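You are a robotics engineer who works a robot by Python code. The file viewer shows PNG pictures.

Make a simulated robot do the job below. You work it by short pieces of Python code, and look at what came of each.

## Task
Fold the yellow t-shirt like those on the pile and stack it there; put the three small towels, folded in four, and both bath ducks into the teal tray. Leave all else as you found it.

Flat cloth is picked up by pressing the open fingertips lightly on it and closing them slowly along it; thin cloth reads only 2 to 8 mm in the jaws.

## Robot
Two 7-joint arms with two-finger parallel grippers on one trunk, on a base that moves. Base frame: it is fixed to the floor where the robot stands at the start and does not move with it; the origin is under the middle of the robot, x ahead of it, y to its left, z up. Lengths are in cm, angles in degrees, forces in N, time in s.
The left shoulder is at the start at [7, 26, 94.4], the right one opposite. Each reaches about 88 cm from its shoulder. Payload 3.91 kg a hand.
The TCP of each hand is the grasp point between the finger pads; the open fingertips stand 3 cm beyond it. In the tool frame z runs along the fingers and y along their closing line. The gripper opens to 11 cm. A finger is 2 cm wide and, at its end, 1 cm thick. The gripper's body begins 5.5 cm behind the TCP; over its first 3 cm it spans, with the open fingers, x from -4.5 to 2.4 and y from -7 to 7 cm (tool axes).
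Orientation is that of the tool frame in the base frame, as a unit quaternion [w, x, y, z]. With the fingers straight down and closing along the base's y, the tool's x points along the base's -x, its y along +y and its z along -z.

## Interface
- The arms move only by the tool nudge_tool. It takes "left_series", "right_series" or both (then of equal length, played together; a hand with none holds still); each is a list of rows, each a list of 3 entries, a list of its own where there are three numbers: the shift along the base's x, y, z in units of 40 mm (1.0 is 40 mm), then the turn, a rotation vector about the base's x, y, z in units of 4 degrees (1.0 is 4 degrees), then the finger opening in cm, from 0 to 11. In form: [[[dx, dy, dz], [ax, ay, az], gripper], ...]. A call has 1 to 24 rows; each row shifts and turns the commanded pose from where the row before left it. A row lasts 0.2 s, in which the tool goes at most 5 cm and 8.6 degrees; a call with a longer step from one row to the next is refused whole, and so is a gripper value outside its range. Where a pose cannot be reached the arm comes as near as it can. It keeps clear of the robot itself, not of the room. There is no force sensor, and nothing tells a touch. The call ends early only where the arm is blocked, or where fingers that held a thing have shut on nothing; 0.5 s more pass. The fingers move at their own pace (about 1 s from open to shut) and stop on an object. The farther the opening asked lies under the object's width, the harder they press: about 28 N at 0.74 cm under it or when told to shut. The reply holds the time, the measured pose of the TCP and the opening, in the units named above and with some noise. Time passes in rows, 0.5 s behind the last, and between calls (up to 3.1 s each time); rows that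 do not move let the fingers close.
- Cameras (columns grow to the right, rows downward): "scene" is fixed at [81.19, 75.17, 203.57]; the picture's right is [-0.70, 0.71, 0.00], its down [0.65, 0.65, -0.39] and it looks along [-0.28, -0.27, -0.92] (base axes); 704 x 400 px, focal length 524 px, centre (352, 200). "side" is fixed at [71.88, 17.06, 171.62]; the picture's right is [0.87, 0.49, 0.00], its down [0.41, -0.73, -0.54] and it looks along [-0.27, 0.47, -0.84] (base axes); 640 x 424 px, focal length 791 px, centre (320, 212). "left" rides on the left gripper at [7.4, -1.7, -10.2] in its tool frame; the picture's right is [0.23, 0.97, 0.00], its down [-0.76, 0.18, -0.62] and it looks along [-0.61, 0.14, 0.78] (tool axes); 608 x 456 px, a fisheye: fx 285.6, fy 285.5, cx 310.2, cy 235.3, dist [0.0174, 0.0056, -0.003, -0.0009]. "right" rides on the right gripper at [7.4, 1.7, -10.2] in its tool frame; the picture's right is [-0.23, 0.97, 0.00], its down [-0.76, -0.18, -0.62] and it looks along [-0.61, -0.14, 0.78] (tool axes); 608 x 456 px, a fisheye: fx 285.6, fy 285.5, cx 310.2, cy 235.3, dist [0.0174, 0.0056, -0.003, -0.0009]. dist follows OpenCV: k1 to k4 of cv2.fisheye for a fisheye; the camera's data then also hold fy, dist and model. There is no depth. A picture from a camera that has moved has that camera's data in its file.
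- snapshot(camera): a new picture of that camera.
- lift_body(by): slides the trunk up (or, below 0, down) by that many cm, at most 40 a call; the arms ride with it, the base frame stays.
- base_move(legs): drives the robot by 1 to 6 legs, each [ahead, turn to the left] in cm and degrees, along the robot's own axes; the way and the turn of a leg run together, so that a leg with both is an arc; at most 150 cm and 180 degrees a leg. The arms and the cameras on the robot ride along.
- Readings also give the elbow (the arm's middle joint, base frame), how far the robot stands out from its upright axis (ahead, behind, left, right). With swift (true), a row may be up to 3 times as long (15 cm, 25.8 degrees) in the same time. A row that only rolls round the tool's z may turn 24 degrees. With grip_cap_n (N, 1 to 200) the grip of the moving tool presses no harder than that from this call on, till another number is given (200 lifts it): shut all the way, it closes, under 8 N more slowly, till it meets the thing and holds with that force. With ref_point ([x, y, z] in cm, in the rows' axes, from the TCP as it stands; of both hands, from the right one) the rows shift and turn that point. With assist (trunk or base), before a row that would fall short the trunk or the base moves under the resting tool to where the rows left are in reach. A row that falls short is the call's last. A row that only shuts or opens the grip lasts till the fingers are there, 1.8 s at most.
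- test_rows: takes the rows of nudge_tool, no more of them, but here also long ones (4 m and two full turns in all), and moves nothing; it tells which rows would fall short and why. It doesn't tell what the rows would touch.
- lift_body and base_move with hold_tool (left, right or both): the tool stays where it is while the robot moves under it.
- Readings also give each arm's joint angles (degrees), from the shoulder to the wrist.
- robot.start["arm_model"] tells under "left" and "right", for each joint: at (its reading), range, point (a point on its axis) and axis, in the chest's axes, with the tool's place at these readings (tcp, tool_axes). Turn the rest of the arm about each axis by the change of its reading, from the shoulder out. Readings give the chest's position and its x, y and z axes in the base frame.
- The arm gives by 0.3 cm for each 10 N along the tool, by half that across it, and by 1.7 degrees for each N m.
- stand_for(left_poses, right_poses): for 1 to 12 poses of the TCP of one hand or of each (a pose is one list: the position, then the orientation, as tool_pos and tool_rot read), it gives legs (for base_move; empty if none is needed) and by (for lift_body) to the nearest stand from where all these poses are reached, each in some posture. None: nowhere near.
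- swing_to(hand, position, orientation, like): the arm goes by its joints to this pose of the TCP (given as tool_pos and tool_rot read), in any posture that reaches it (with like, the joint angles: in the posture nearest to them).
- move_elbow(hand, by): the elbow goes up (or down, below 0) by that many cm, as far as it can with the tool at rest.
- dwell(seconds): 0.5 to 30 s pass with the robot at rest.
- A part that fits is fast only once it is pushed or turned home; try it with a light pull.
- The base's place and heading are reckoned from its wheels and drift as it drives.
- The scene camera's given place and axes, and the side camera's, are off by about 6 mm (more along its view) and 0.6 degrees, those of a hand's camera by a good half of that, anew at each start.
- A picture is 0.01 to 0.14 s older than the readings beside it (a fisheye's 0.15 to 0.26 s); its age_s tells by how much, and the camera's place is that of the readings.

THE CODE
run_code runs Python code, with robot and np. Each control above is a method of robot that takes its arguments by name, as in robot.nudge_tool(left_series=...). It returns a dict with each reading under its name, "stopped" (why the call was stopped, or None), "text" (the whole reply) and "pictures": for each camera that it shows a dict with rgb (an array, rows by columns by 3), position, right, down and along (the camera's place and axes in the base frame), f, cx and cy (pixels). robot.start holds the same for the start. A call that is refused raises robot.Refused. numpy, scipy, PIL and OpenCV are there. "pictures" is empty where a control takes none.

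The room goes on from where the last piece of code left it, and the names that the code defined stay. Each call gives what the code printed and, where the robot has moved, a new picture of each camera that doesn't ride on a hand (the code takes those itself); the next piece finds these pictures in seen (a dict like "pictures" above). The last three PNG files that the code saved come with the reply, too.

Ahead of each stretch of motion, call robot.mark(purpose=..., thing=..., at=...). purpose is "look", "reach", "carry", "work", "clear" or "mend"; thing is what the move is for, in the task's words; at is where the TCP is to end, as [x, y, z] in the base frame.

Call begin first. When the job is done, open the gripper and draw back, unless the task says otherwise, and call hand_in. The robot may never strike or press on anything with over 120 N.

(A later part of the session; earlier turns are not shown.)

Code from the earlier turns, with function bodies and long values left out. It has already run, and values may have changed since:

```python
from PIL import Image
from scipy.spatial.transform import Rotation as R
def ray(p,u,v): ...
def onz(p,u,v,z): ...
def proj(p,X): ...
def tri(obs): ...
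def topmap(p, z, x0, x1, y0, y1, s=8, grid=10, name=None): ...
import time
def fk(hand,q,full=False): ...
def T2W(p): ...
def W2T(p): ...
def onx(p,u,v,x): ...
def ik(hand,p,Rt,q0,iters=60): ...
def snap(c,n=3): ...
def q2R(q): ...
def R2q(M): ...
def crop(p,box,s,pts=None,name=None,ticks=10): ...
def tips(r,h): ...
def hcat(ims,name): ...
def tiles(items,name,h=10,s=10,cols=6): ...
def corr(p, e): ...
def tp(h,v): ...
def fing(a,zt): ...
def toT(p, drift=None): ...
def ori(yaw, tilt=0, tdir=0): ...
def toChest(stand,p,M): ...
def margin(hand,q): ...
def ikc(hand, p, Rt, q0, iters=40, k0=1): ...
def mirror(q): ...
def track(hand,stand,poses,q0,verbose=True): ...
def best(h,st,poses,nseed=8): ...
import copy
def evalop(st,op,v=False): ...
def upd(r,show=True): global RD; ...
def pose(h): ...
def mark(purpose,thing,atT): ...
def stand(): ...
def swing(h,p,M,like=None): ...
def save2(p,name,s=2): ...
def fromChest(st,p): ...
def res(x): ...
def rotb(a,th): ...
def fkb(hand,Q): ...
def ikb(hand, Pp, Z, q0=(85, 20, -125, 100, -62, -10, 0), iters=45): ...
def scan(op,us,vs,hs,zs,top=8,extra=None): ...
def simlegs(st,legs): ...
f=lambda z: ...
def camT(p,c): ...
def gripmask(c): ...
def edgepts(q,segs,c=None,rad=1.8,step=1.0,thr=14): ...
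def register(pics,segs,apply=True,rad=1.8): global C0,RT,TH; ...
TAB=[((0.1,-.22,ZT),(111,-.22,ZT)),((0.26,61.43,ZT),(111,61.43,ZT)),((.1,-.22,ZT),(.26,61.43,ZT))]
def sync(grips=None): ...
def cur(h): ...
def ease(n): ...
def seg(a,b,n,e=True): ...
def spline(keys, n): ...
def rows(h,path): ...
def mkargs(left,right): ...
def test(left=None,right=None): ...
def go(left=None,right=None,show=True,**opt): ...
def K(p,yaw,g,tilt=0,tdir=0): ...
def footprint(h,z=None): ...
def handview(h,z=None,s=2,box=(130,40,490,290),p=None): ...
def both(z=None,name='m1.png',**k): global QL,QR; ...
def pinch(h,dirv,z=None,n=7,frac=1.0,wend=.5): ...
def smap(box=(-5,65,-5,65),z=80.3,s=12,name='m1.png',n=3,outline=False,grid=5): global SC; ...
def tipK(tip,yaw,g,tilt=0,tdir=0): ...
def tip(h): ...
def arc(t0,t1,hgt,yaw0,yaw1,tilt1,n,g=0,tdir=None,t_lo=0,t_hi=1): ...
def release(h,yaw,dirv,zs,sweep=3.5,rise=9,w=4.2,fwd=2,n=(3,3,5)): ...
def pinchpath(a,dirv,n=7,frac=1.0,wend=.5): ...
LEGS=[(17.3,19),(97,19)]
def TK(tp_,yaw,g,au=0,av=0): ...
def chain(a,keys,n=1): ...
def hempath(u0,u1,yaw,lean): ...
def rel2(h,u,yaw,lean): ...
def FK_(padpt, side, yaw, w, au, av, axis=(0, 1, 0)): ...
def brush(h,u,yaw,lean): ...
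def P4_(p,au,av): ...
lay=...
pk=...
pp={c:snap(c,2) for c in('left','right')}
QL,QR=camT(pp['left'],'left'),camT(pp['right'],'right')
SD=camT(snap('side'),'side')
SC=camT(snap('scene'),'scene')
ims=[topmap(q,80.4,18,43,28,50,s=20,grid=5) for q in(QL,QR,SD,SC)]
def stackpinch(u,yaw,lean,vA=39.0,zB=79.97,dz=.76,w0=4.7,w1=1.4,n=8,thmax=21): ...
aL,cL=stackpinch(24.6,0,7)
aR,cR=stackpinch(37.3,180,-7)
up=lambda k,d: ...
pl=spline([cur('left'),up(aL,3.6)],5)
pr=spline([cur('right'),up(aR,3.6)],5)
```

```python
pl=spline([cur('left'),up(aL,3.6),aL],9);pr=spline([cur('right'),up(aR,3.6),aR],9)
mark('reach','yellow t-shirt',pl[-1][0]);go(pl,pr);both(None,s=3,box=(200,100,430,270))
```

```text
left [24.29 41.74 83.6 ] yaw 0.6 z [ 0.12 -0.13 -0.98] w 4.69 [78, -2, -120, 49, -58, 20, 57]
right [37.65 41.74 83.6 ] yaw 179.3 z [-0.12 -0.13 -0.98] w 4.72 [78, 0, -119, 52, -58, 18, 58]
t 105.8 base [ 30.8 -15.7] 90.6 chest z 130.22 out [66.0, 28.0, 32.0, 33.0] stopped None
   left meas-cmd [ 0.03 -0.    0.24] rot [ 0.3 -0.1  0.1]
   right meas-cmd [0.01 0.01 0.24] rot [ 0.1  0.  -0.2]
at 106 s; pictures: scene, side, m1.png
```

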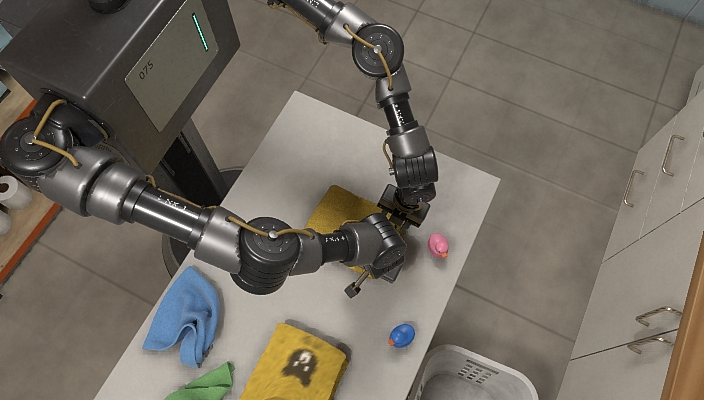

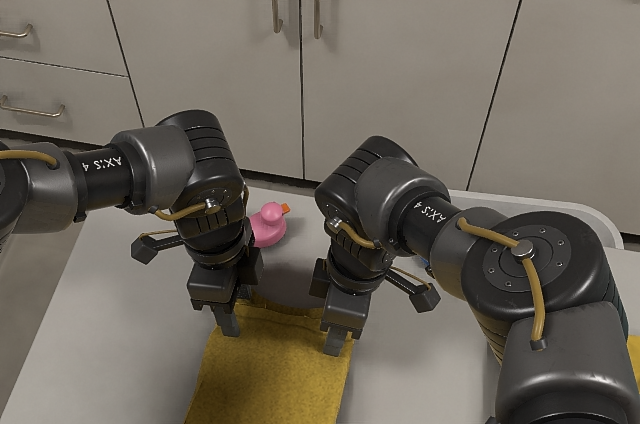

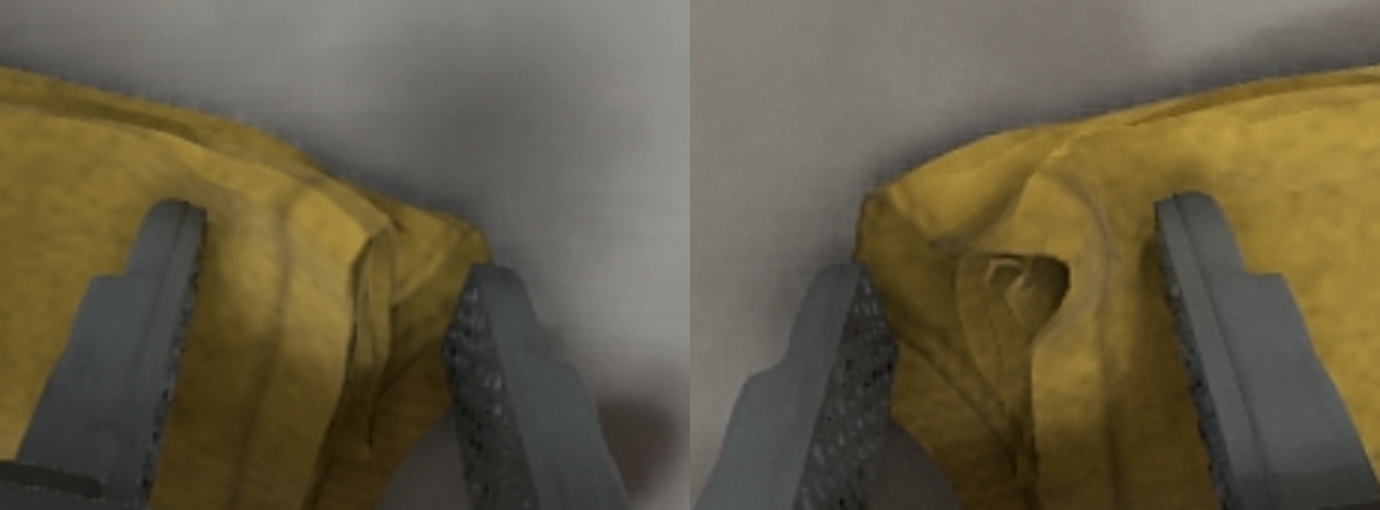

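```python
_,cL=stackpinch(24.6,0,7,zB=79.87);_,cR=stackpinch(37.3,180,-7,zB=79.87)
mark('work','yellow t-shirt',cL[-1][0]);go(cL,cR);both(None,s=3,box=(200,100,430,270));crop(snap('side'),(180,270,380,410),5,name='m2.png')
```

```text
left [24.29 40.66 83.51] yaw 1.1 z [ 0.12 -0.34 -0.93] w 0.82 [75, -14, -140, 26, -59, 52, 52]
right [37.66 40.71 83.65] yaw 178.4 z [-0.12 -0.34 -0.93] w 0.73 [76, -11, -135, 29, -62, 47, 50]
t 108.4 base [ 30.8 -15.7] 90.6 chest z 130.2 out [69.0, 28.0, 33.0, 33.0] stopped None
   left meas-cmd [ 0.04 -0.01  0.31] rot [-0.  -0.2 -0.1]
   right meas-cmd [0.02 0.04 0.45] rot [-0.1  0.1 -0.4]
at 108 s; pictures: scene, side, m1.png, m2.png
```

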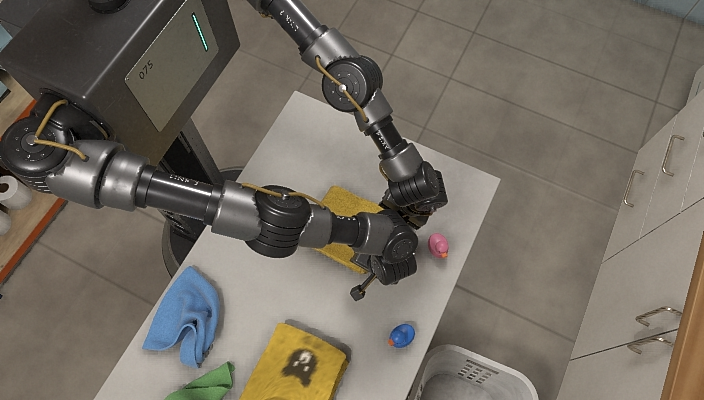

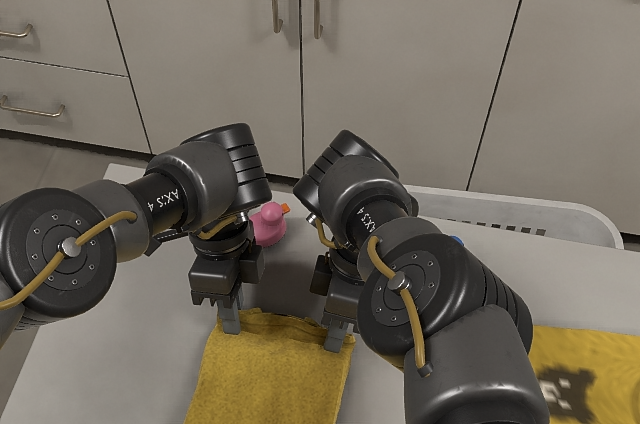

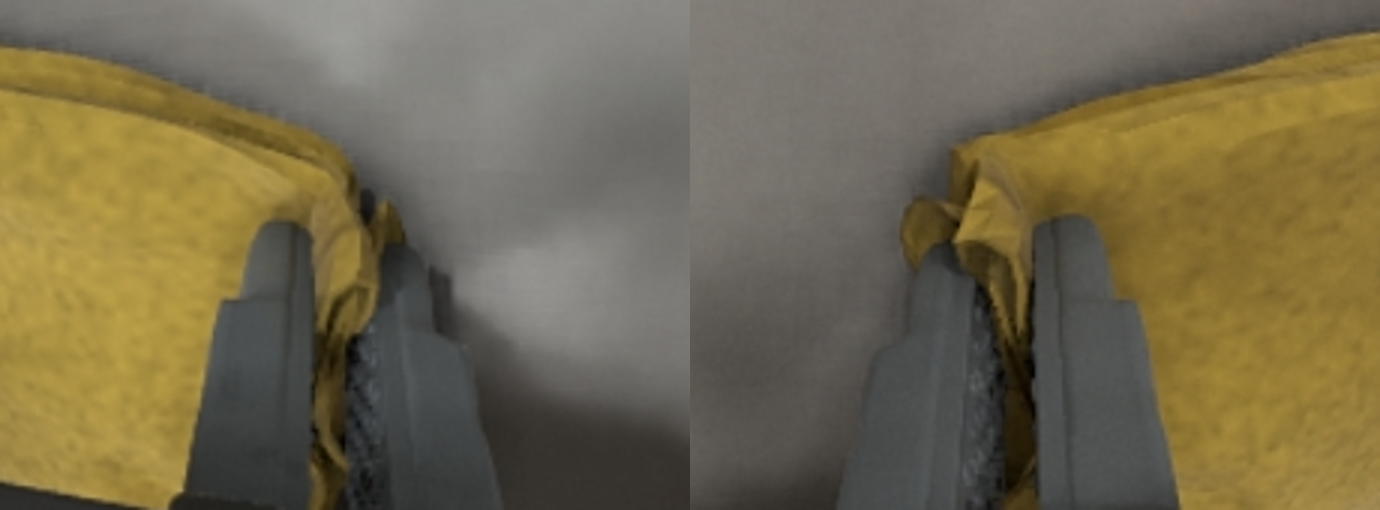

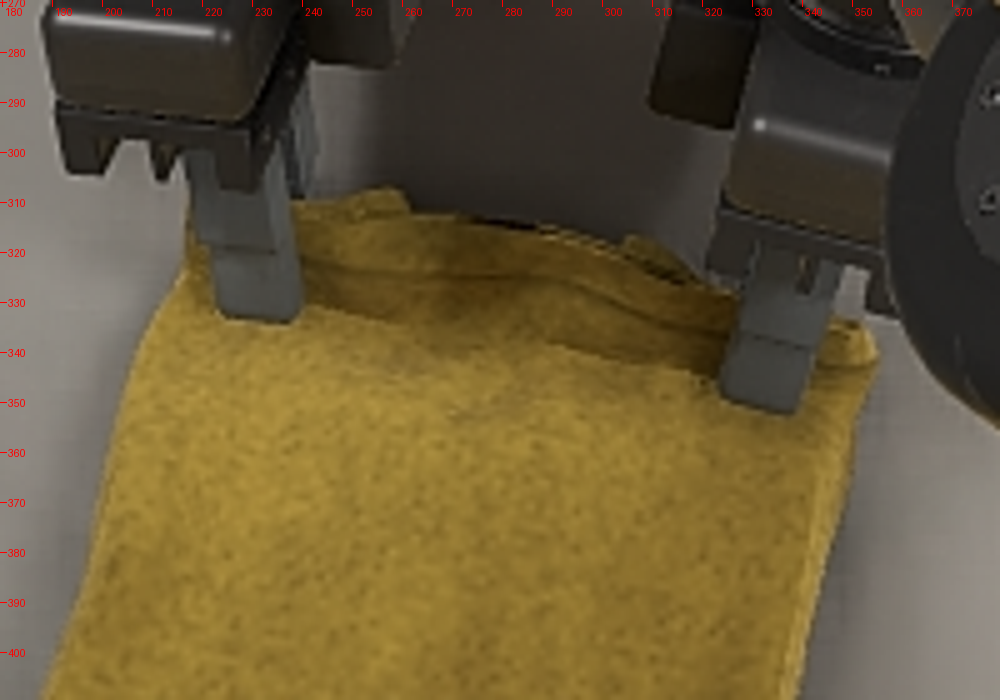

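```python
def liftp(h,u,yaw,lean): return spline([cur(h),TK((u,39,84),yaw,0,lean,-17),TK((u,35,92),yaw,0,lean,-6)],8)
pl=liftp('left',24.6,0,7);pr=liftp('right',37.3,180,-7)
mark('carry','yellow t-shirt',pl[-1][0]);go(pl,pr);both(None,s=2)
```

```text
left [24.27 35.35 95.02] yaw 0.2 z [ 0.12 -0.11 -0.99] w 0.79 [87, 11, -104, 87, -71, 5, 75]
right [37.71 35.34 95.02] yaw 179.6 z [-0.12 -0.1  -0.99] w 0.66 [87, 13, -103, 89, -71, 4, 76]
t 110.5 base [ 30.8 -15.7] 90.6 chest z 130.18 out [58.0, 28.0, 37.0, 39.0] stopped None
   left meas-cmd [0.03 0.04 0.06] rot [-0.2  0.1 -0.1]
   right meas-cmd [0.05 0.03 0.06] rot [ 0.2  0.1 -0. ]
at 111 s; pictures: scene, side, m1.png
```

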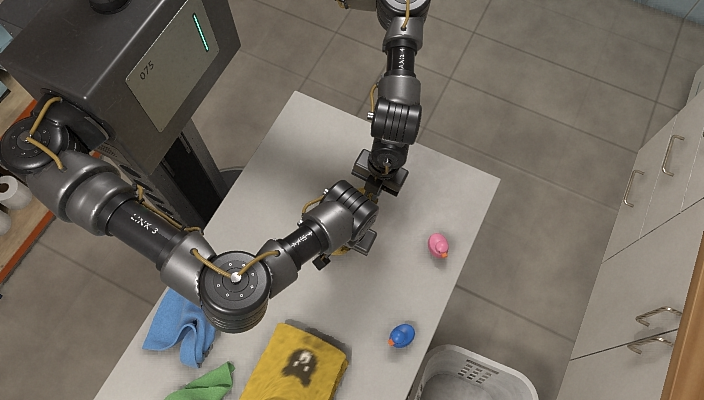

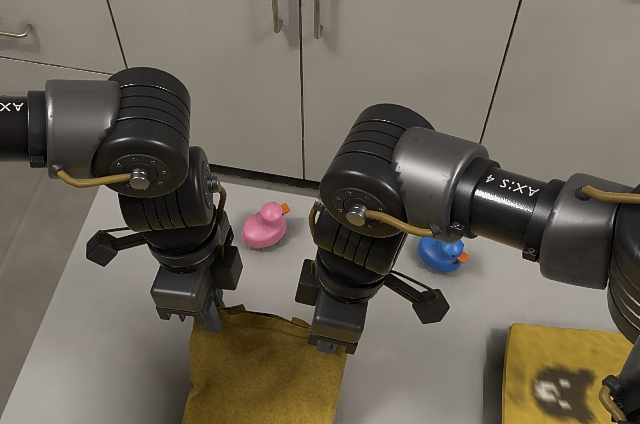

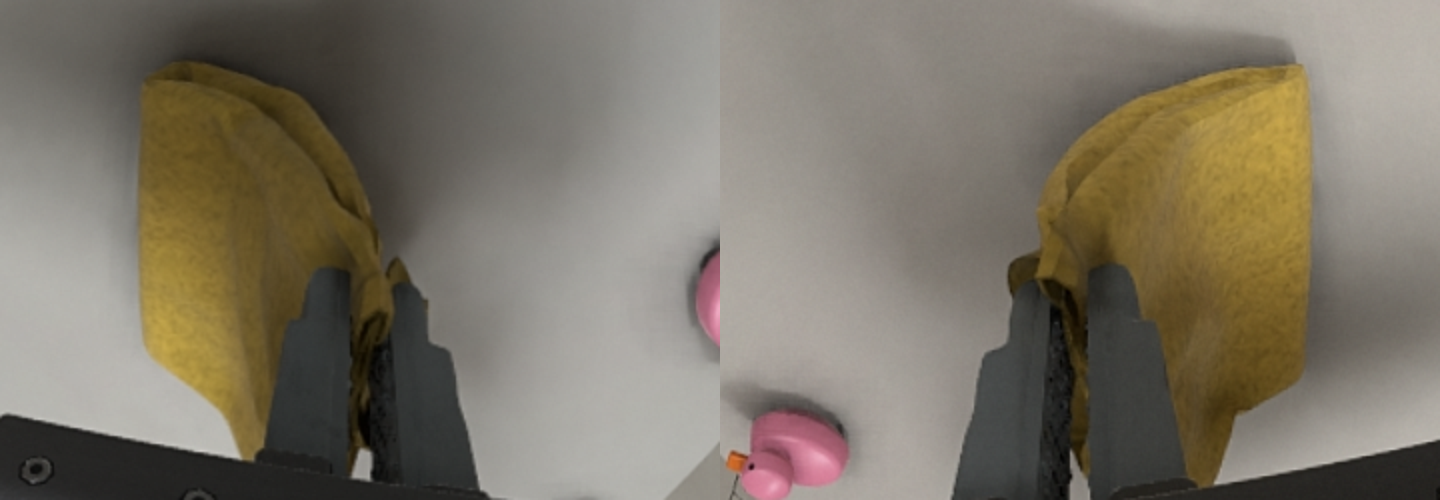

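```python
def asfrom(k,stB,stA=None):
    stA=stA or stand();Rz=R.from_euler('z',stA[2]-stB[2],degrees=True).as_matrix()
    return (Rz@(k[0]-[stB[0],stB[1],0])+[stA[0],stA[1],0],Rz@k[1],k[2])
def pair(c,ang,half,lean,au_l=0,au_r=0,g=0):
    # c: tip centre; ang: rotation of the pair from the pick layout; au: trailing tilt in the pair's frame (toward -v at ang=0)
    Rz=R.from_euler('z',ang,degrees=True).as_matrix();out=[]
    for s,yaw,tl in((-1,0,au_l),(1,180,au_r)):
        k=TK((s*half,0,0),yaw,g,-s*lean,tl);out.append((Rz@k[0]+np.array(c,float),Rz@k[1],g))
    return out
stB=(70.5,-12.5,92,130)
layk=[pair((59.5,37.8,108),90,6.35,7,0,8),pair((59.5,37.8,102),90,6.35,7,0,8),pair((67,37.8,98),90,6.35,7,5,10),pair((73.6,37.8,86.5),90,6.35,7,10,12),pair((76,37.8,86.5),90,6.35,7,-5,-5)]
print([np.round(k[1][:,2],2) for k in layk[3]])
k0=[asfrom(k,stB) for k in layk[0]];cen=(k0[0][0]+3*k0[0][1][:,2]+k0[1][0]+3*k0[1][1][:,2])/2;angE=90+stand()[2]-stB[2];print(cen,angE)
keys=[pair((30.95,31,99),0,6.35,7),pair((30.0,31.5,105),8,6.35,7)]+[pair(np.array([30,31.5,105])+(cen-[30,31.5,105])*t+[0,0,2*np.sin(np.pi*t)],8+(angE-8)*t,6.35,7,0,8*t) for t in np.linspace(0,1,7)[1:]]
pl=spline([cur('left')]+[k[0] for k in keys],20);pr=spline([cur('right')]+[k[1] for k in keys],20)
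test(pl,pr)
test([k[0] for k in keys]+[asfrom(k[0],stB) for k in layk[1:]],[k[1] for k in keys]+[asfrom(k[1],stB) for k in layk[1:]]);
```

```text
[array([-0.17,  0.12, -0.98]), array([-0.21, -0.12, -0.97])]
[ 21.01917048  34.86928073 108.        ] 88.61125118257758
left_series 20 max step 3.6 cm 6.6 deg
right_series 20 max step 3.6 cm 6.6 deg
left hand would fall short: row 16, 17, 18, 19 (row 16: joint 5, 7 at its end (1 is at the shoulder); short by 0.3 cm and 6.0 degrees; another posture of the arm reaches the last pose; with assist the robot looks for a place from which the rows are in reach)
left_series 12 max step 13.4 cm 15.0 deg
right_series 12 max step 13.3 cm 17.0 deg
left hand would fall short: row 7, 8, 9, 10, 11, 12 (row 7: joint 5, 7 at its end (1 is at the shoulder); short by 0.2 cm and 9.0 degrees; another posture of the arm reaches the last pose; with assist the robot looks for a place from which the rows are in reach)
at 113 s; pictures: scene, side
```

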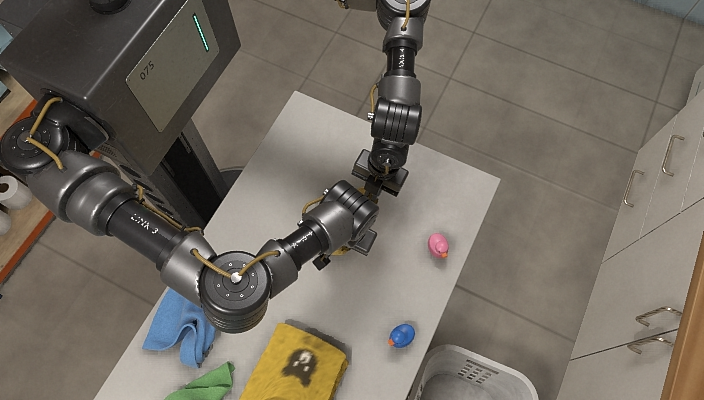

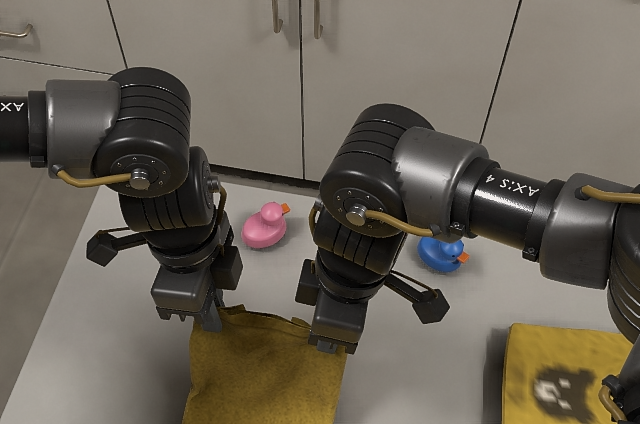

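```python
AM=copy.deepcopy(robot.start['arm_model'])
def ikf(hand,Pp,Ms,Q0,iters=40):
    rng=np.array(AM[hand]['range']);Q=np.array(Q0,float).copy()
    for it in range(iters):
        t,Rc,pts,axs=fkb(hand,Q)
        e=np.concatenate([Pp-t,20*R.from_matrix(Ms@Rc.transpose(0,2,1)).as_rotvec()],1)
        J=np.concatenate([np.cross(axs,t[:,None]-pts),20*axs],2).transpose(0,2,1)
        Jt=J.transpose(0,2,1);Ji=Jt@np.linalg.inv(J@Jt+1.0*np.eye(6));Ji2=Jt@np.linalg.inv(J@Jt+.01*np.eye(6))
        g=np.exp(-(Q-rng[:,0])/10)-np.exp(-(rng[:,1]-Q)/10)
        dq=np.degrees(np.einsum('nij,nj->ni',Ji,e))+(10*(g-np.einsum('nij,nj->ni',Ji2@J,g)) if it<iters-5 else 0)
        dq*=np.minimum(1,12/np.maximum(np.abs(dq).max(1),1e-6))[:,None]
        Q=np.clip(Q+dq,rng[:,0],rng[:,1])
    t,Rc,pts,axs=fkb(hand,Q);e=np.linalg.norm(np.concatenate([Pp-t,20*R.from_matrix(Ms@Rc.transpose(0,2,1)).as_rotvec()],1),axis=1)
    m=np.minimum(Q-rng[:,0],rng[:,1]-Q).min(1)
    return Q,np.where(e<.3,m,-e)
def stands(us,vs,hs,zs):
    Sg=np.stack(np.meshgrid(us,vs,hs,zs,indexing='ij'),-1).reshape(-1,4).astype(float);ok=np.ones(len(Sg),bool)
    for l in LEGS: ok&=np.hypot(Sg[:,0]-l[0],Sg[:,1]-l[1])>=36.3
    return Sg[ok]
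def fullscan(op,Sg,top=8,seeds={'left':[90,15,-120,100,-62,0,110],'right':[90,15,-120,100,-62,0,60]}):
    Rz=R.from_euler('z',Sg[:,2:3],degrees=True).as_matrix();ms=[];Qs=[]
    for h,ks in op:
        Q=np.tile(seeds[h],(len(Sg),1))
        for k in ks:
            Pp=np.einsum('nji,nj->ni',Rz,k[0]-Sg[:,[0,1,3]]);Ms=Rz.transpose(0,2,1)@k[1]
            Q,m=ikf(h,Pp,Ms,Q,30);ms.append(m);Qs.append(Q)
    ms=np.array(ms).T;o=np.argsort(-ms.min(1))[:top]
    for i in o: print('  ',Sg[i],ms[i].round().astype(int))
    return ms,np.array(Qs)
lk=[pair((59.5,37.8,105),90,6.35,7,0,8),pair((73.6,37.8,86.5),90,6.35,7,8,12)]
t0=time.time();Sg=stands(np.arange(66,104,3),np.arange(-24,-8,3),np.arange(90,131,5),[124,132,140]);print(len(Sg))
ms,Qs=fullscan([('left',[k[0] for k in lk]),('right',[k[1] for k in lk])],Sg);print(time.time()-t0)
for n,cols in(('start',[0,2]),('end',[1,3])):
    print(n)
    for i in np.argsort(-ms[:,cols].min(1))[:8]: print('  ',Sg[i],ms[i].round().astype(int))
```

```text
1458
   [ 84. -15. 110. 132.] [10  7  8 28]
   [ 84. -15. 110. 140.] [14  6  6 27]
   [ 78. -15. 105. 140.] [ 4  4 10 27]
   [ 78. -18. 105. 124.] [ 5  3  7 26]
   [ 81. -15. 105. 132.] [ 3  6  5 27]
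   [ 81. -15. 110. 124.] [ 7  3 14 28]
   [ 84. -15. 110. 124.] [10  3  8 28]
   [ 81. -15. 105. 140.] [ 7  8  3 25]
1.104292869567871
start
   [ 84. -15. 120. 140.] [20 -6 25 29]
   [ 81. -18. 115. 140.] [ 19 -10  21  29]
   [ 84. -15. 120. 132.] [19 -4 25 29]
   [ 84. -15. 120. 124.] [18 -4 23 28]
   [ 84. -15. 115. 140.] [18  1 18 29]
   [ 84. -18. 120. 124.] [17 -7 18 28]
   [ 84. -18. 120. 132.] [17 -9 21 29]
   [ 84. -18. 120. 140.] [ 17 -13  22  29]
end
   [102. -18. 120. 124.] [ 20  15 -11  15]
   [ 96. -18. 115. 124.] [ 21  15 -10  17]
   [ 99. -18. 115. 124.] [ 20  18 -10  14]
   [ 96. -18. 115. 132.] [ 22  14 -11  15]
   [ 90. -18. 110. 132.] [ 21  13 -11  17]
   [ 84. -15. 105. 140.] [10 12 -2 20]
   [ 93. -18. 110. 132.] [ 21  17 -10  12]
   [ 93. -18. 110. 124.] [20 12 -8 16]
at 113 s; pictures: none, as the robot has not moved
```

```python
lk=[pair((59.5,37.8,105),90,6.35,7,0,10),pair((73.6,37.8,86.5),90,6.35,7,4,12),pair((76,37.8,86.5),90,6.35,7,-5,-5)]
Sg=stands(np.arange(76,92,1.5),np.arange(-21,-11,1.5),np.arange(102,120,2.5),[130])
ms,Qs=fullscan([('left',[k[0] for k in lk]),('right',[k[1] for k in lk])],Sg,6)
stB=(83.5,-16,110,130)
layk=[pair((59.5,37.8,108),90,6.35,7,0,10),pair((59.5,37.8,102),90,6.35,7,0,10),pair((67,37.8,98),90,6.35,7,3,10),pair((73.6,37.8,86.5),90,6.35,7,6,12),pair((76,37.8,86.5),90,6.35,7,-5,-5)]
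k0=[asfrom(k,stB) for k in layk[0]];cen=(k0[0][0]+3*k0[0][1][:,2]+k0[1][0]+3*k0[1][1][:,2])/2;angE=90+stand()[2]-stB[2];print(cen,angE)
keys=[pair((30.95,32,99),0,6.35,7),pair((30.5,33,105),8,6.35,7)]+[pair(np.array([30.5,33,105])+(cen-[30.5,33,105])*t+[0,0,1.5*np.sin(np.pi*t)],8+(angE-8)*t,6.35,7,0,10*t) for t in np.linspace(0,1,7)[1:]]
pl=spline([cur('left')]+[k[0] for k in keys],18);pr=spline([cur('right')]+[k[1] for k in keys],18)
test(pl,pr)
test([k[0] for k in keys]+[asfrom(k[0],stB) for k in layk[1:]],[k[1] for k in keys]+[asfrom(k[1],stB) for k in layk[1:]]);
```

```text
[ 83.5 -15.  109.5 130. ] [ 9  9 14 11 28 20]
   [ 83.5 -16.5 109.5 130. ] [11 10 14  9 28 19]
   [ 88.  -16.5 114.5 130. ] [20  9 14  9 28 19]
   [ 85.  -16.5 112.  130. ] [15  9 13 11 28 19]
   [ 83.5 -15.  112.  130. ] [11  8 12 16 28 20]
   [ 82.  -16.5 109.5 130. ] [10  8 12 12 28 19]
[ 26.01827025  43.03376983 108.        ] 70.61125118257758
left_series 18 max step 3.5 cm 6.0 deg
right_series 18 max step 3.4 cm 6.0 deg
every row is in reach
left_series 12 max step 13.3 cm 11.0 deg
right_series 12 max step 13.3 cm 17.0 deg
every row is in reach
at 113 s; pictures: scene, side
```

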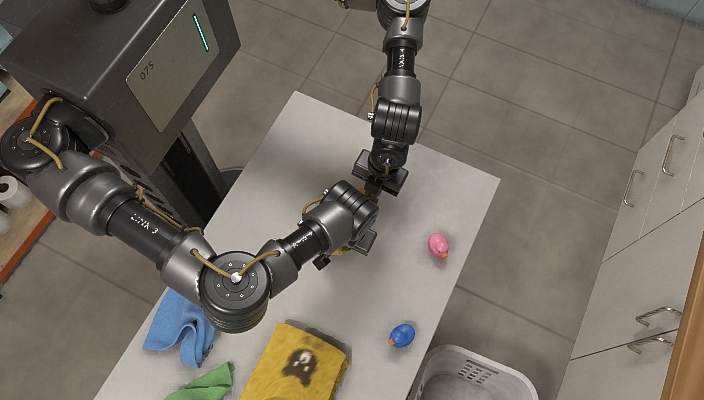

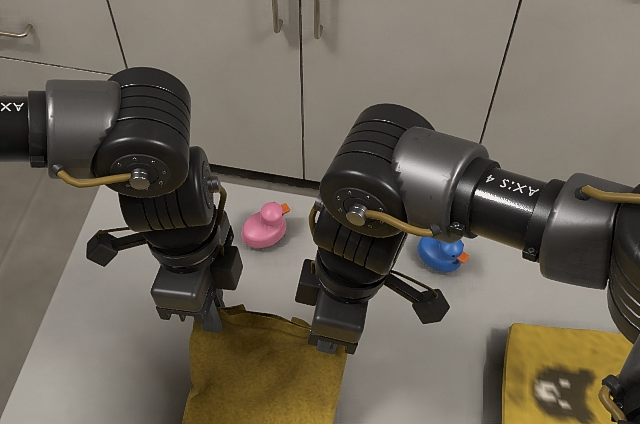

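```python
cen2=cen+[0,0,5.5]
keys=[pair((30.95,32,99),0,6.35,7),pair((30.5,33,105),8,6.35,7)]+[pair(np.array([30.5,33,105])+(cen2-[30.5,33,105])*t+[0,0,1.5*np.sin(np.pi*t)],8+(angE-8)*t,6.35,7,0,10*t) for t in np.linspace(0,1,7)[1:]]
pl=spline([cur('left')]+[k[0] for k in keys],19);pr=spline([cur('right')]+[k[1] for k in keys],19)
r=test(pl,pr)
if 'every row' in r['text']:
    mark('carry','yellow t-shirt',pl[-1][0]);go(pl,pr);both(None,s=2)
```

```text
left_series 19 max step 3.1 cm 5.7 deg
right_series 19 max step 3.0 cm 5.7 deg
every row is in reach
left [ 23.81  36.69 116.46] yaw 70.5 z [ 0.04  0.11 -0.99] w 0.73 [117, 10, -106, 100, -72, 18, 160]
right [ 28.72  49.2  116.43] yaw -108.9 z [-0.2  -0.06 -0.98] w 0.63 [112, -14, -132, 43, -58, 58, -2]
t 117.6 base [ 30.8 -15.7] 90.6 chest z 130.21 out [74.0, 28.0, 36.0, 33.0] stopped None
   left meas-cmd [ 0.02 -0.01 -0.02] rot [-0.1 -0.1 -0.1]
   right meas-cmd [-0.02  0.   -0.  ] rot [-0.  -0.1 -0.1]
at 118 s; pictures: scene, side, m1.png
```

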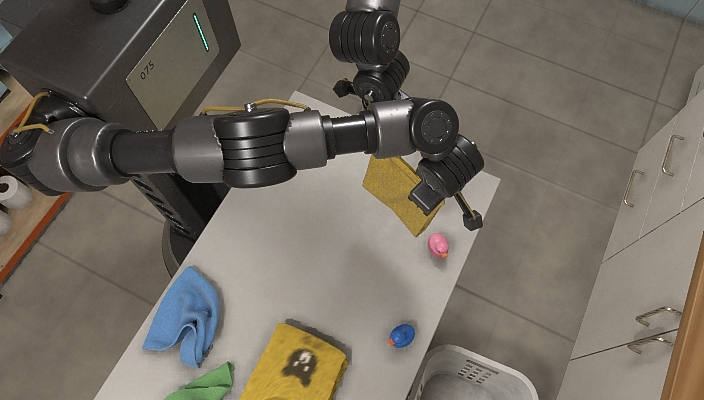

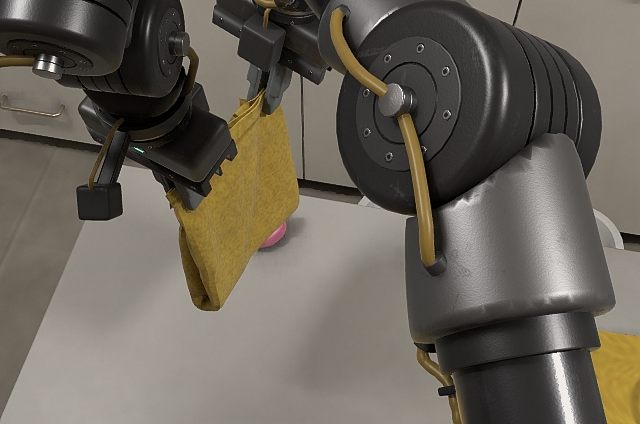

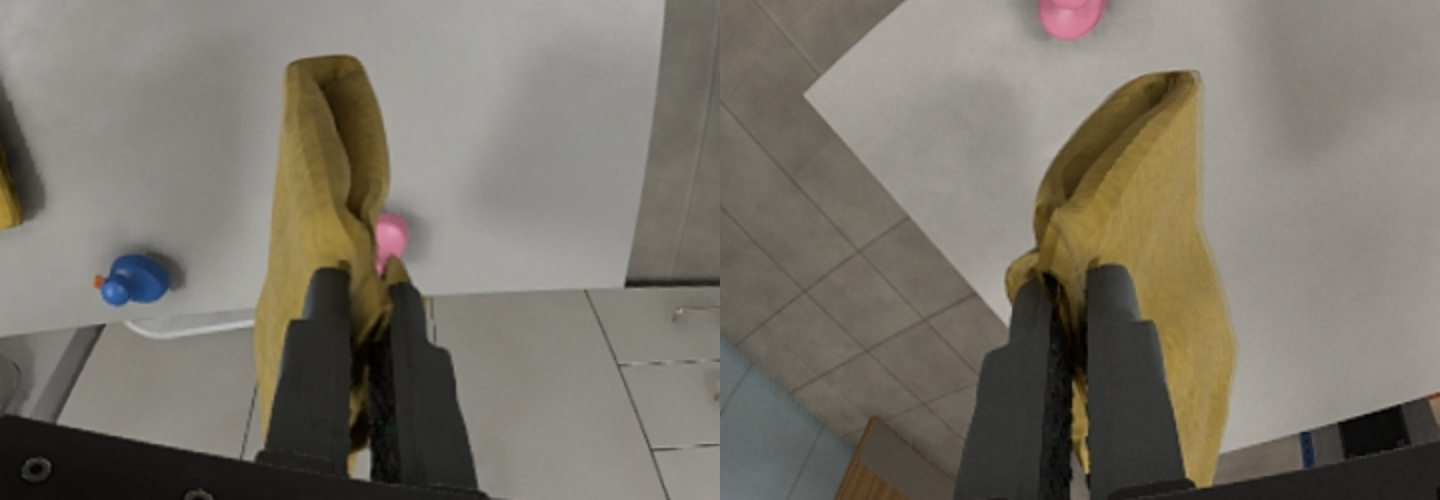

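```python
st=stand();l1=[-6,-st[2]];e=simlegs(st,[l1])[-1]
Rr_=(-16.6-e[1])/(1-np.cos(np.radians(110)));legs=[l1,[83.2-e[0]-Rr_*np.sin(np.radians(110)),0],[Rr_*np.radians(110),110]]
legs=np.round(legs,1).tolist();print(legs,np.array(simlegs(st,legs)))
mark('carry','yellow t-shirt',(59.5,31,116.5))
upd(robot.base_move(legs=legs));sync()
pp={c:snap(c,2) for c in('left','right')};save2(pp['left'],'m1.png',1.6);save2(pp['right'],'m2.png',1.6)
```

```text
[[-6.0, -90.6], [54.2, 0.0], [4.2, 110.0]] [[ 2.7000e+01 -1.9520e+01  1.0000e-02]
 [ 8.1200e+01 -1.9510e+01  1.0000e-02]
 [ 8.3260e+01 -1.6570e+01  1.1001e+02]]
left [ 62.93  28.83 116.45] yaw 87.1 z [ 0.01  0.12 -0.99] w 0.73 [117, 10, -106, 100, -73, 18, 160]
right [ 64.09  42.22 116.39] yaw -92.3 z [-0.18 -0.11 -0.98] w 0.59 [112, -13, -132, 43, -58, 58, -2]
t 130.2 base [ 84.2 -19.1] 106.9 chest z 130.21 out [74.0, 28.0, 36.0, 33.0] stopped None
at 131 s; pictures: scene, side, m1.png, m2.png
```

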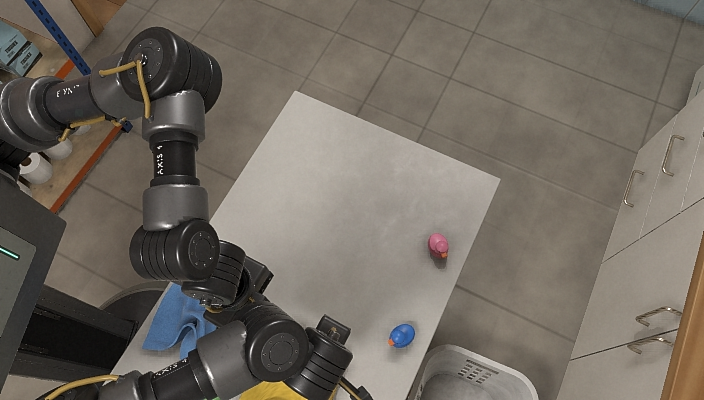

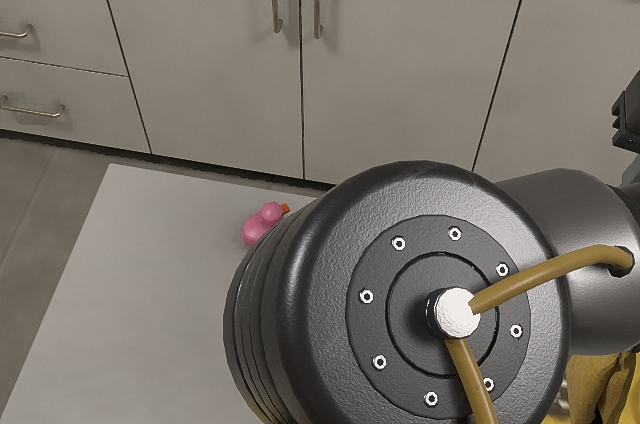

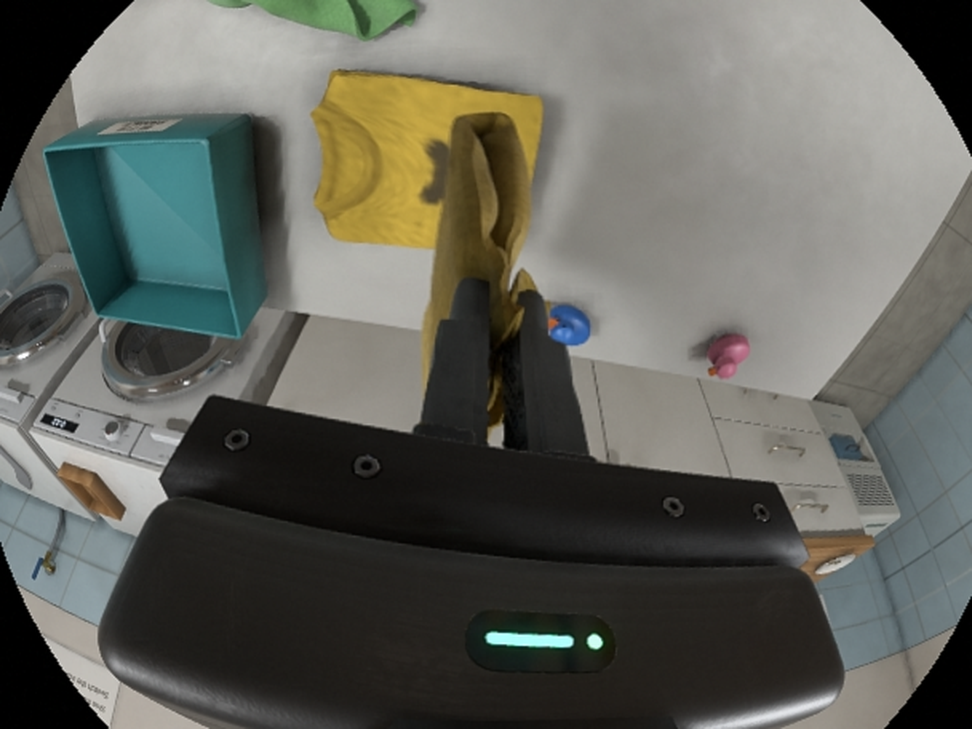

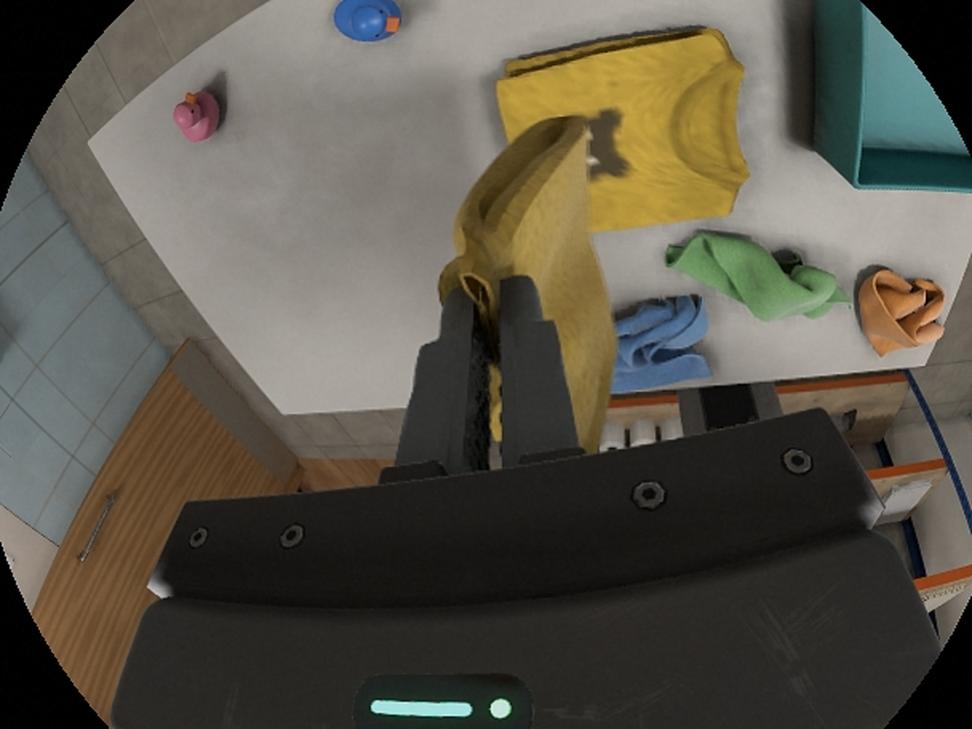

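```python
TAB=[((0.1,-.2,80),(111,-.5,80)),((0.26,61.4,80),(111,61.45,80)),((.1,-.2,80),(.26,61.4,80))]
register(pp,TAB,rad=3.5);register(pp,TAB,rad=1.2);print(stand())
QL,QR=camT(pp['left'],'left'),camT(pp['right'],'right');PB={'left':QL,'right':QR}
s=1.6
for n,a,b in[('collar near',(311,113),(749,175)),('collar far',(314,203),(745,70)),('corner near',(331,70),(731,213)),('corner far',(333,240),(716,36)),('tray rim near',(207,141),(857,185)),('tray foot',(249,114),(815,148))]:
    print(n,tri([(QL,a[0]/s-.2,a[1]/s-.2),(QR,b[0]/s-.2,b[1]/s-.2)]))
a=topmap(QL,84.2,50,90,20,55,s=17,grid=5);b=topmap(QR,84.2,50,90,20,55,s=17,grid=5);Image.fromarray(np.hstack([a,b])).save('m1.png')
a=topmap(QL,80.1,0,120,-5,65,s=8,grid=10);b=topmap(QR,80.1,0,120,-5,65,s=8,grid=10);Image.fromarray(np.vstack([a,b])).save('m2.png')
```

```text
left 103; right 164; shift [ 1.05 -1.18 -1.05] inl 170 267 rms 0.135 nx 72 ny 98
left 103; right 159; shift [-0.01 -0.03  0.  ] inl 170 262 rms 0.111 nx 65 ny 105
(np.float64(84.10344840395824), np.float64(-16.8853027357548), np.float64(107.96395376178928), 130.21)
collar near (array([80.02, 33.63, 83.04]), [0.14, 0.14])
collar far (array([80.  , 43.74, 82.4 ]), [0.05, 0.05])
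corner near (array([78.35, 29.34, 82.6 ]), [0.15, 0.15])
corner far (array([77.25, 47.11, 84.  ]), [0.11, 0.11])
tray rim near (array([88.53, 35.01, 88.71]), [0.03, 0.03])
tray foot (array([88.62, 34.93, 79.65]), [0.15, 0.15])
at 131 s; pictures: m1.png, m2.png
```

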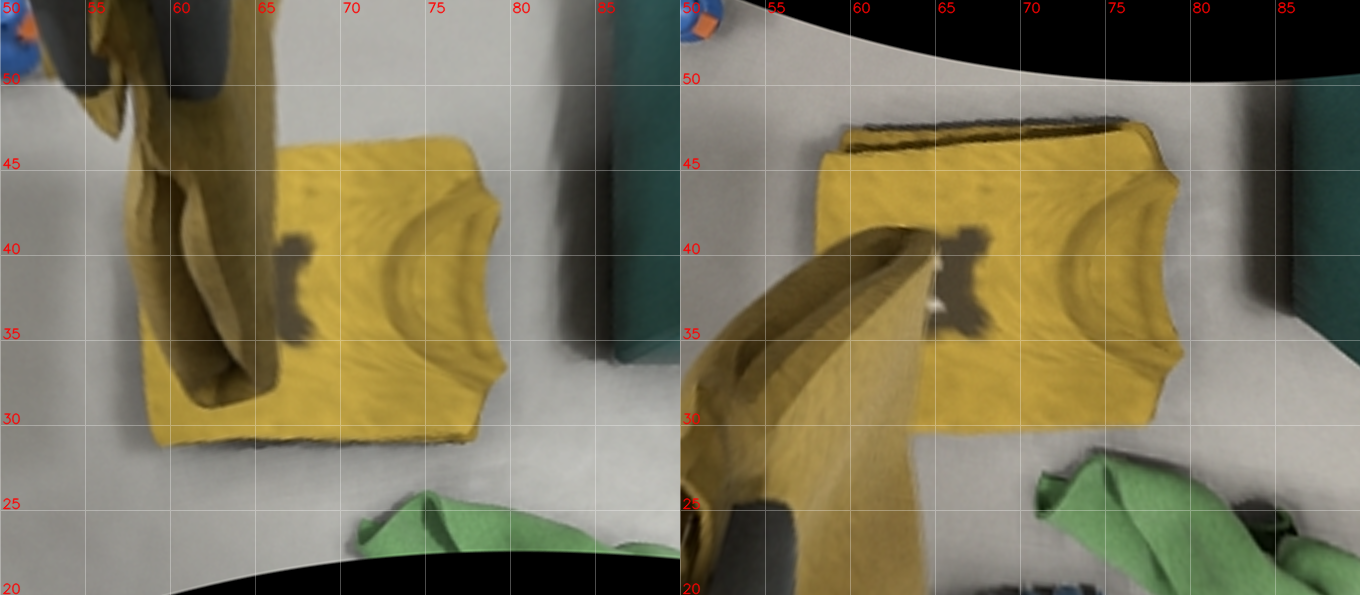

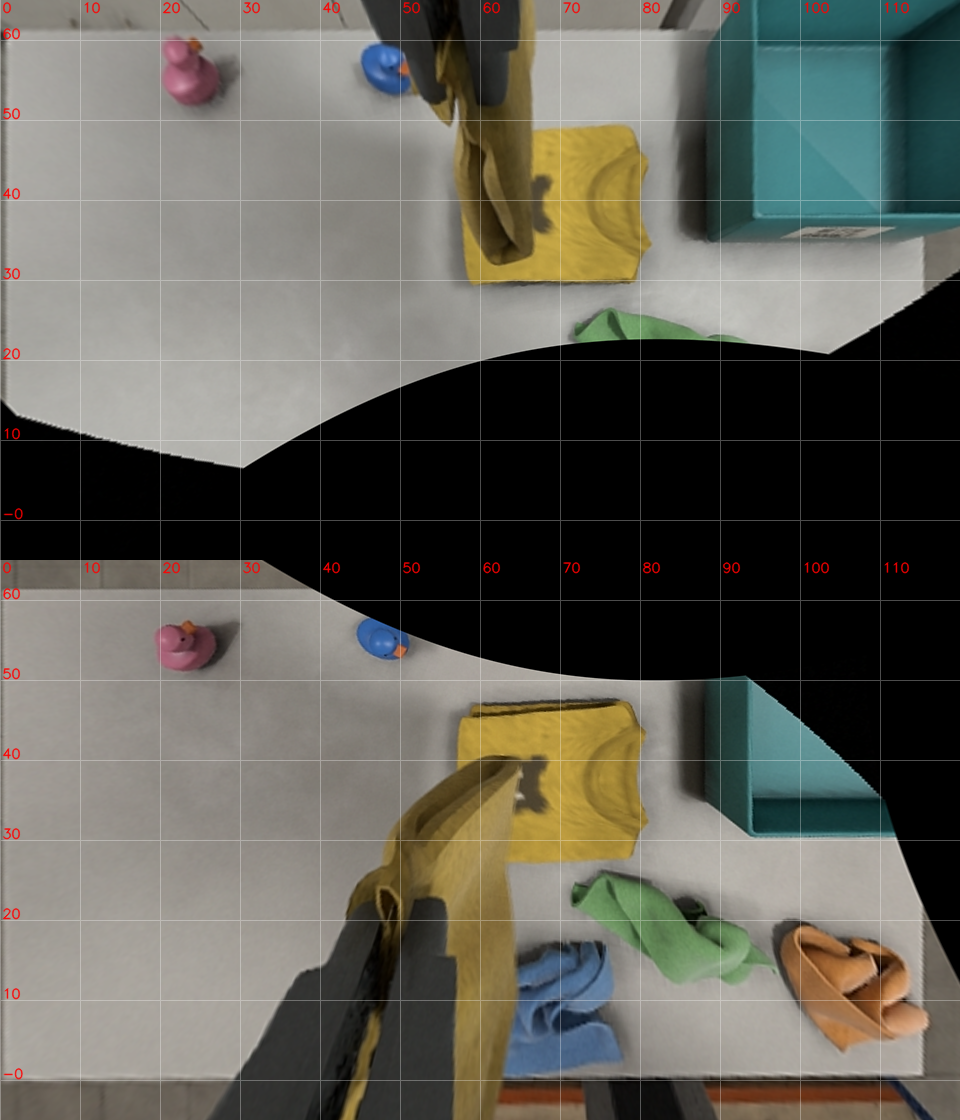

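```python
lk=[pair((57.5,37.6,106),90,6.35,7,0,14),pair((57.2,37.7,100.6),90,6.35,7,0,14),pair((62,37.8,98.3),90,6.35,7,2,13),pair((68,38,93.3),90,6.35,7,4,12),pair((71.8,38.15,88.6),90,6.35,7,6,12),pair((73.4,38.2,86.4),90,6.35,7,6,12)]
pl=spline([cur('left')]+[k[0] for k in lk],24);pr=spline([cur('right')]+[k[1] for k in lk],24)
r=test(pl,pr)
if 'every row' in r['text']:
    pl=spline([cur('left')]+[k[0] for k in lk[:4]],16);pr=spline([cur('right')]+[k[1] for k in lk[:4]],16)
    mark('carry','yellow t-shirt',pl[-1][0]);go(pl,pr);both(None,s=2)
```

```text
left_series 24 max step 2.3 cm 0.7 deg
right_series 24 max step 2.3 cm 0.7 deg
every row is in reach
left [68.17 31.28 96.22] yaw 89.9 z [-0.07  0.12 -0.99] w 0.69 [95, -4, -115, 90, -67, -2, 165]
right [68.63 44.71 96.19] yaw -89.5 z [-0.21 -0.12 -0.97] w 0.59 [94, -1, -126, 56, -48, 32, -5]
t 137.7 base [ 84.1 -16.9] 108.0 chest z 130.2 out [73.0, 28.0, 32.0, 33.0] stopped None
   left meas-cmd [-0.04 -0.01 -0.05] rot [0.2 0.2 0.2]
   right meas-cmd [ 0.01 -0.   -0.02] rot [-0.1  0.1 -0.3]
at 138 s; pictures: scene, side, m1.png
```

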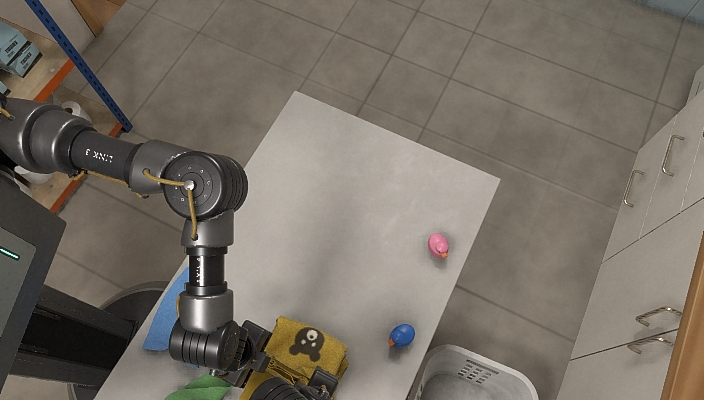

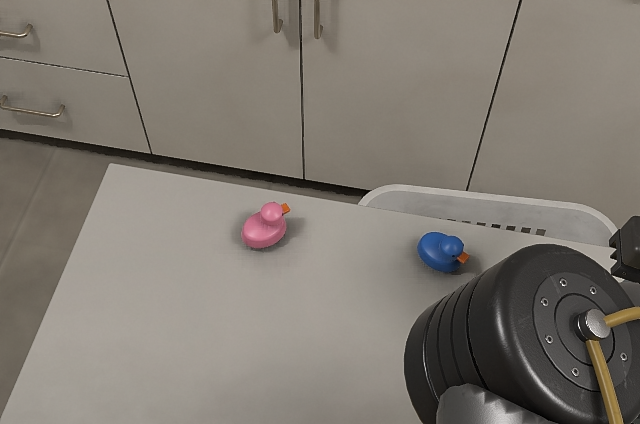

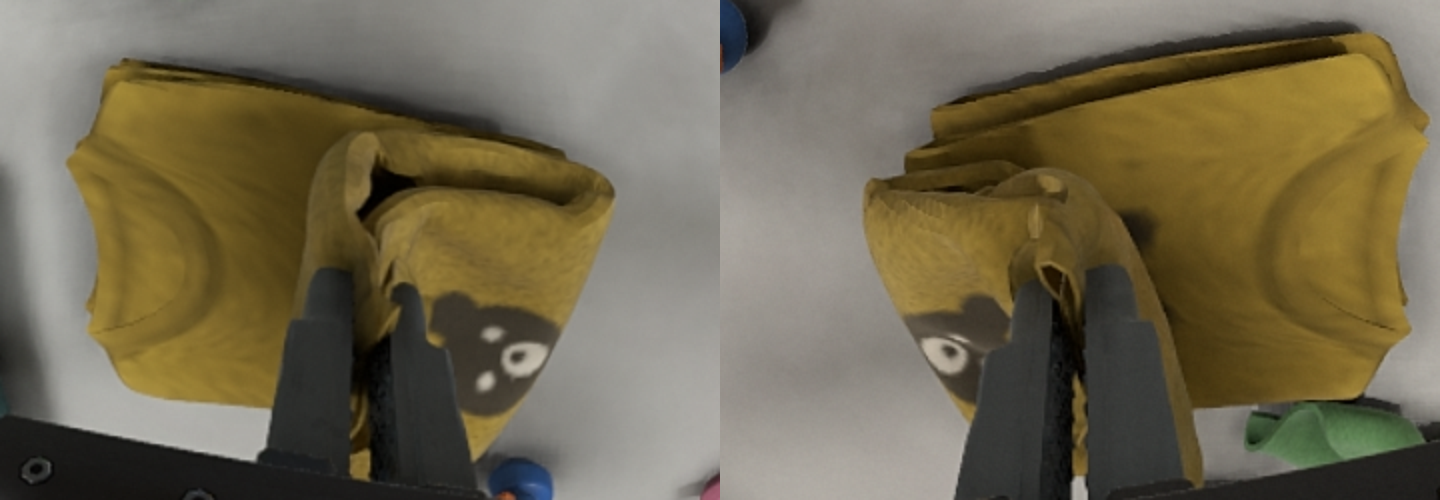

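```python
SC=camT(snap('scene'),'scene')
def quad(qs,z,box,s=18,name='m1.png',grid=5):
    ims=[topmap(q,z,*box,s=s,grid=grid) for q in qs];Image.fromarray(np.hstack(ims)).save(name)
quad([QL,QR,SC],85.3,(50,75,24,52),s=19)
```

```text
at 142 s; pictures: m1.png
```

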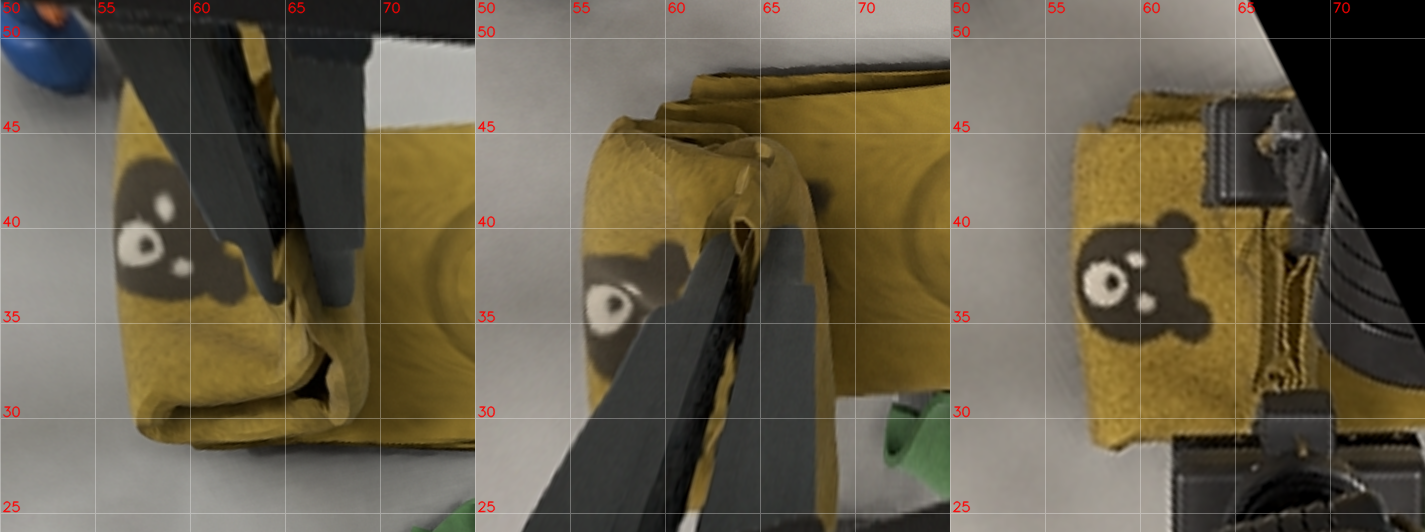

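```python
lk=[pair((71.6,38.3,89.5),90,6.35,7,5,12),pair((73.6,38.45,86.6),90,6.35,7,7,12)]
pl=spline([cur('left')]+[k[0] for k in lk],8);pr=spline([cur('right')]+[k[1] for k in lk],8)
r=test(pl,pr)
if 'every row' in r['text']:
    mark('carry','yellow t-shirt',pl[-1][0]);go(pl,pr);both(None,s=2,box=(110,40,510,290),name='m2.png')
    SC=camT(snap('scene'),'scene');quad([QL,QR,SC],85.5,(52,82,24,52),s=16)
```

```text
left_series 8 max step 1.4 cm 0.7 deg
right_series 8 max step 1.3 cm 0.0 deg
every row is in reach
left [73.96 31.81 89.6 ] yaw 89.8 z [-0.12  0.13 -0.98] w 0.73 [85, -14, -116, 74, -69, -7, 162]
right [74.31 45.21 89.54] yaw -89.5 z [-0.21 -0.12 -0.97] w 0.59 [88, 6, -128, 59, -44, 26, -8]
t 143.9 base [ 84.1 -16.9] 108.0 chest z 130.2 out [72.0, 28.0, 33.0, 36.0] stopped None
   left meas-cmd [-0.01  0.08  0.04] rot [ 0.4 -0.1  0.2]
   right meas-cmd [0.08 0.05 0.03] rot [-0.1  0.1 -0.3]
at 144 s; pictures: scene, side, m2.png, m1.png
```

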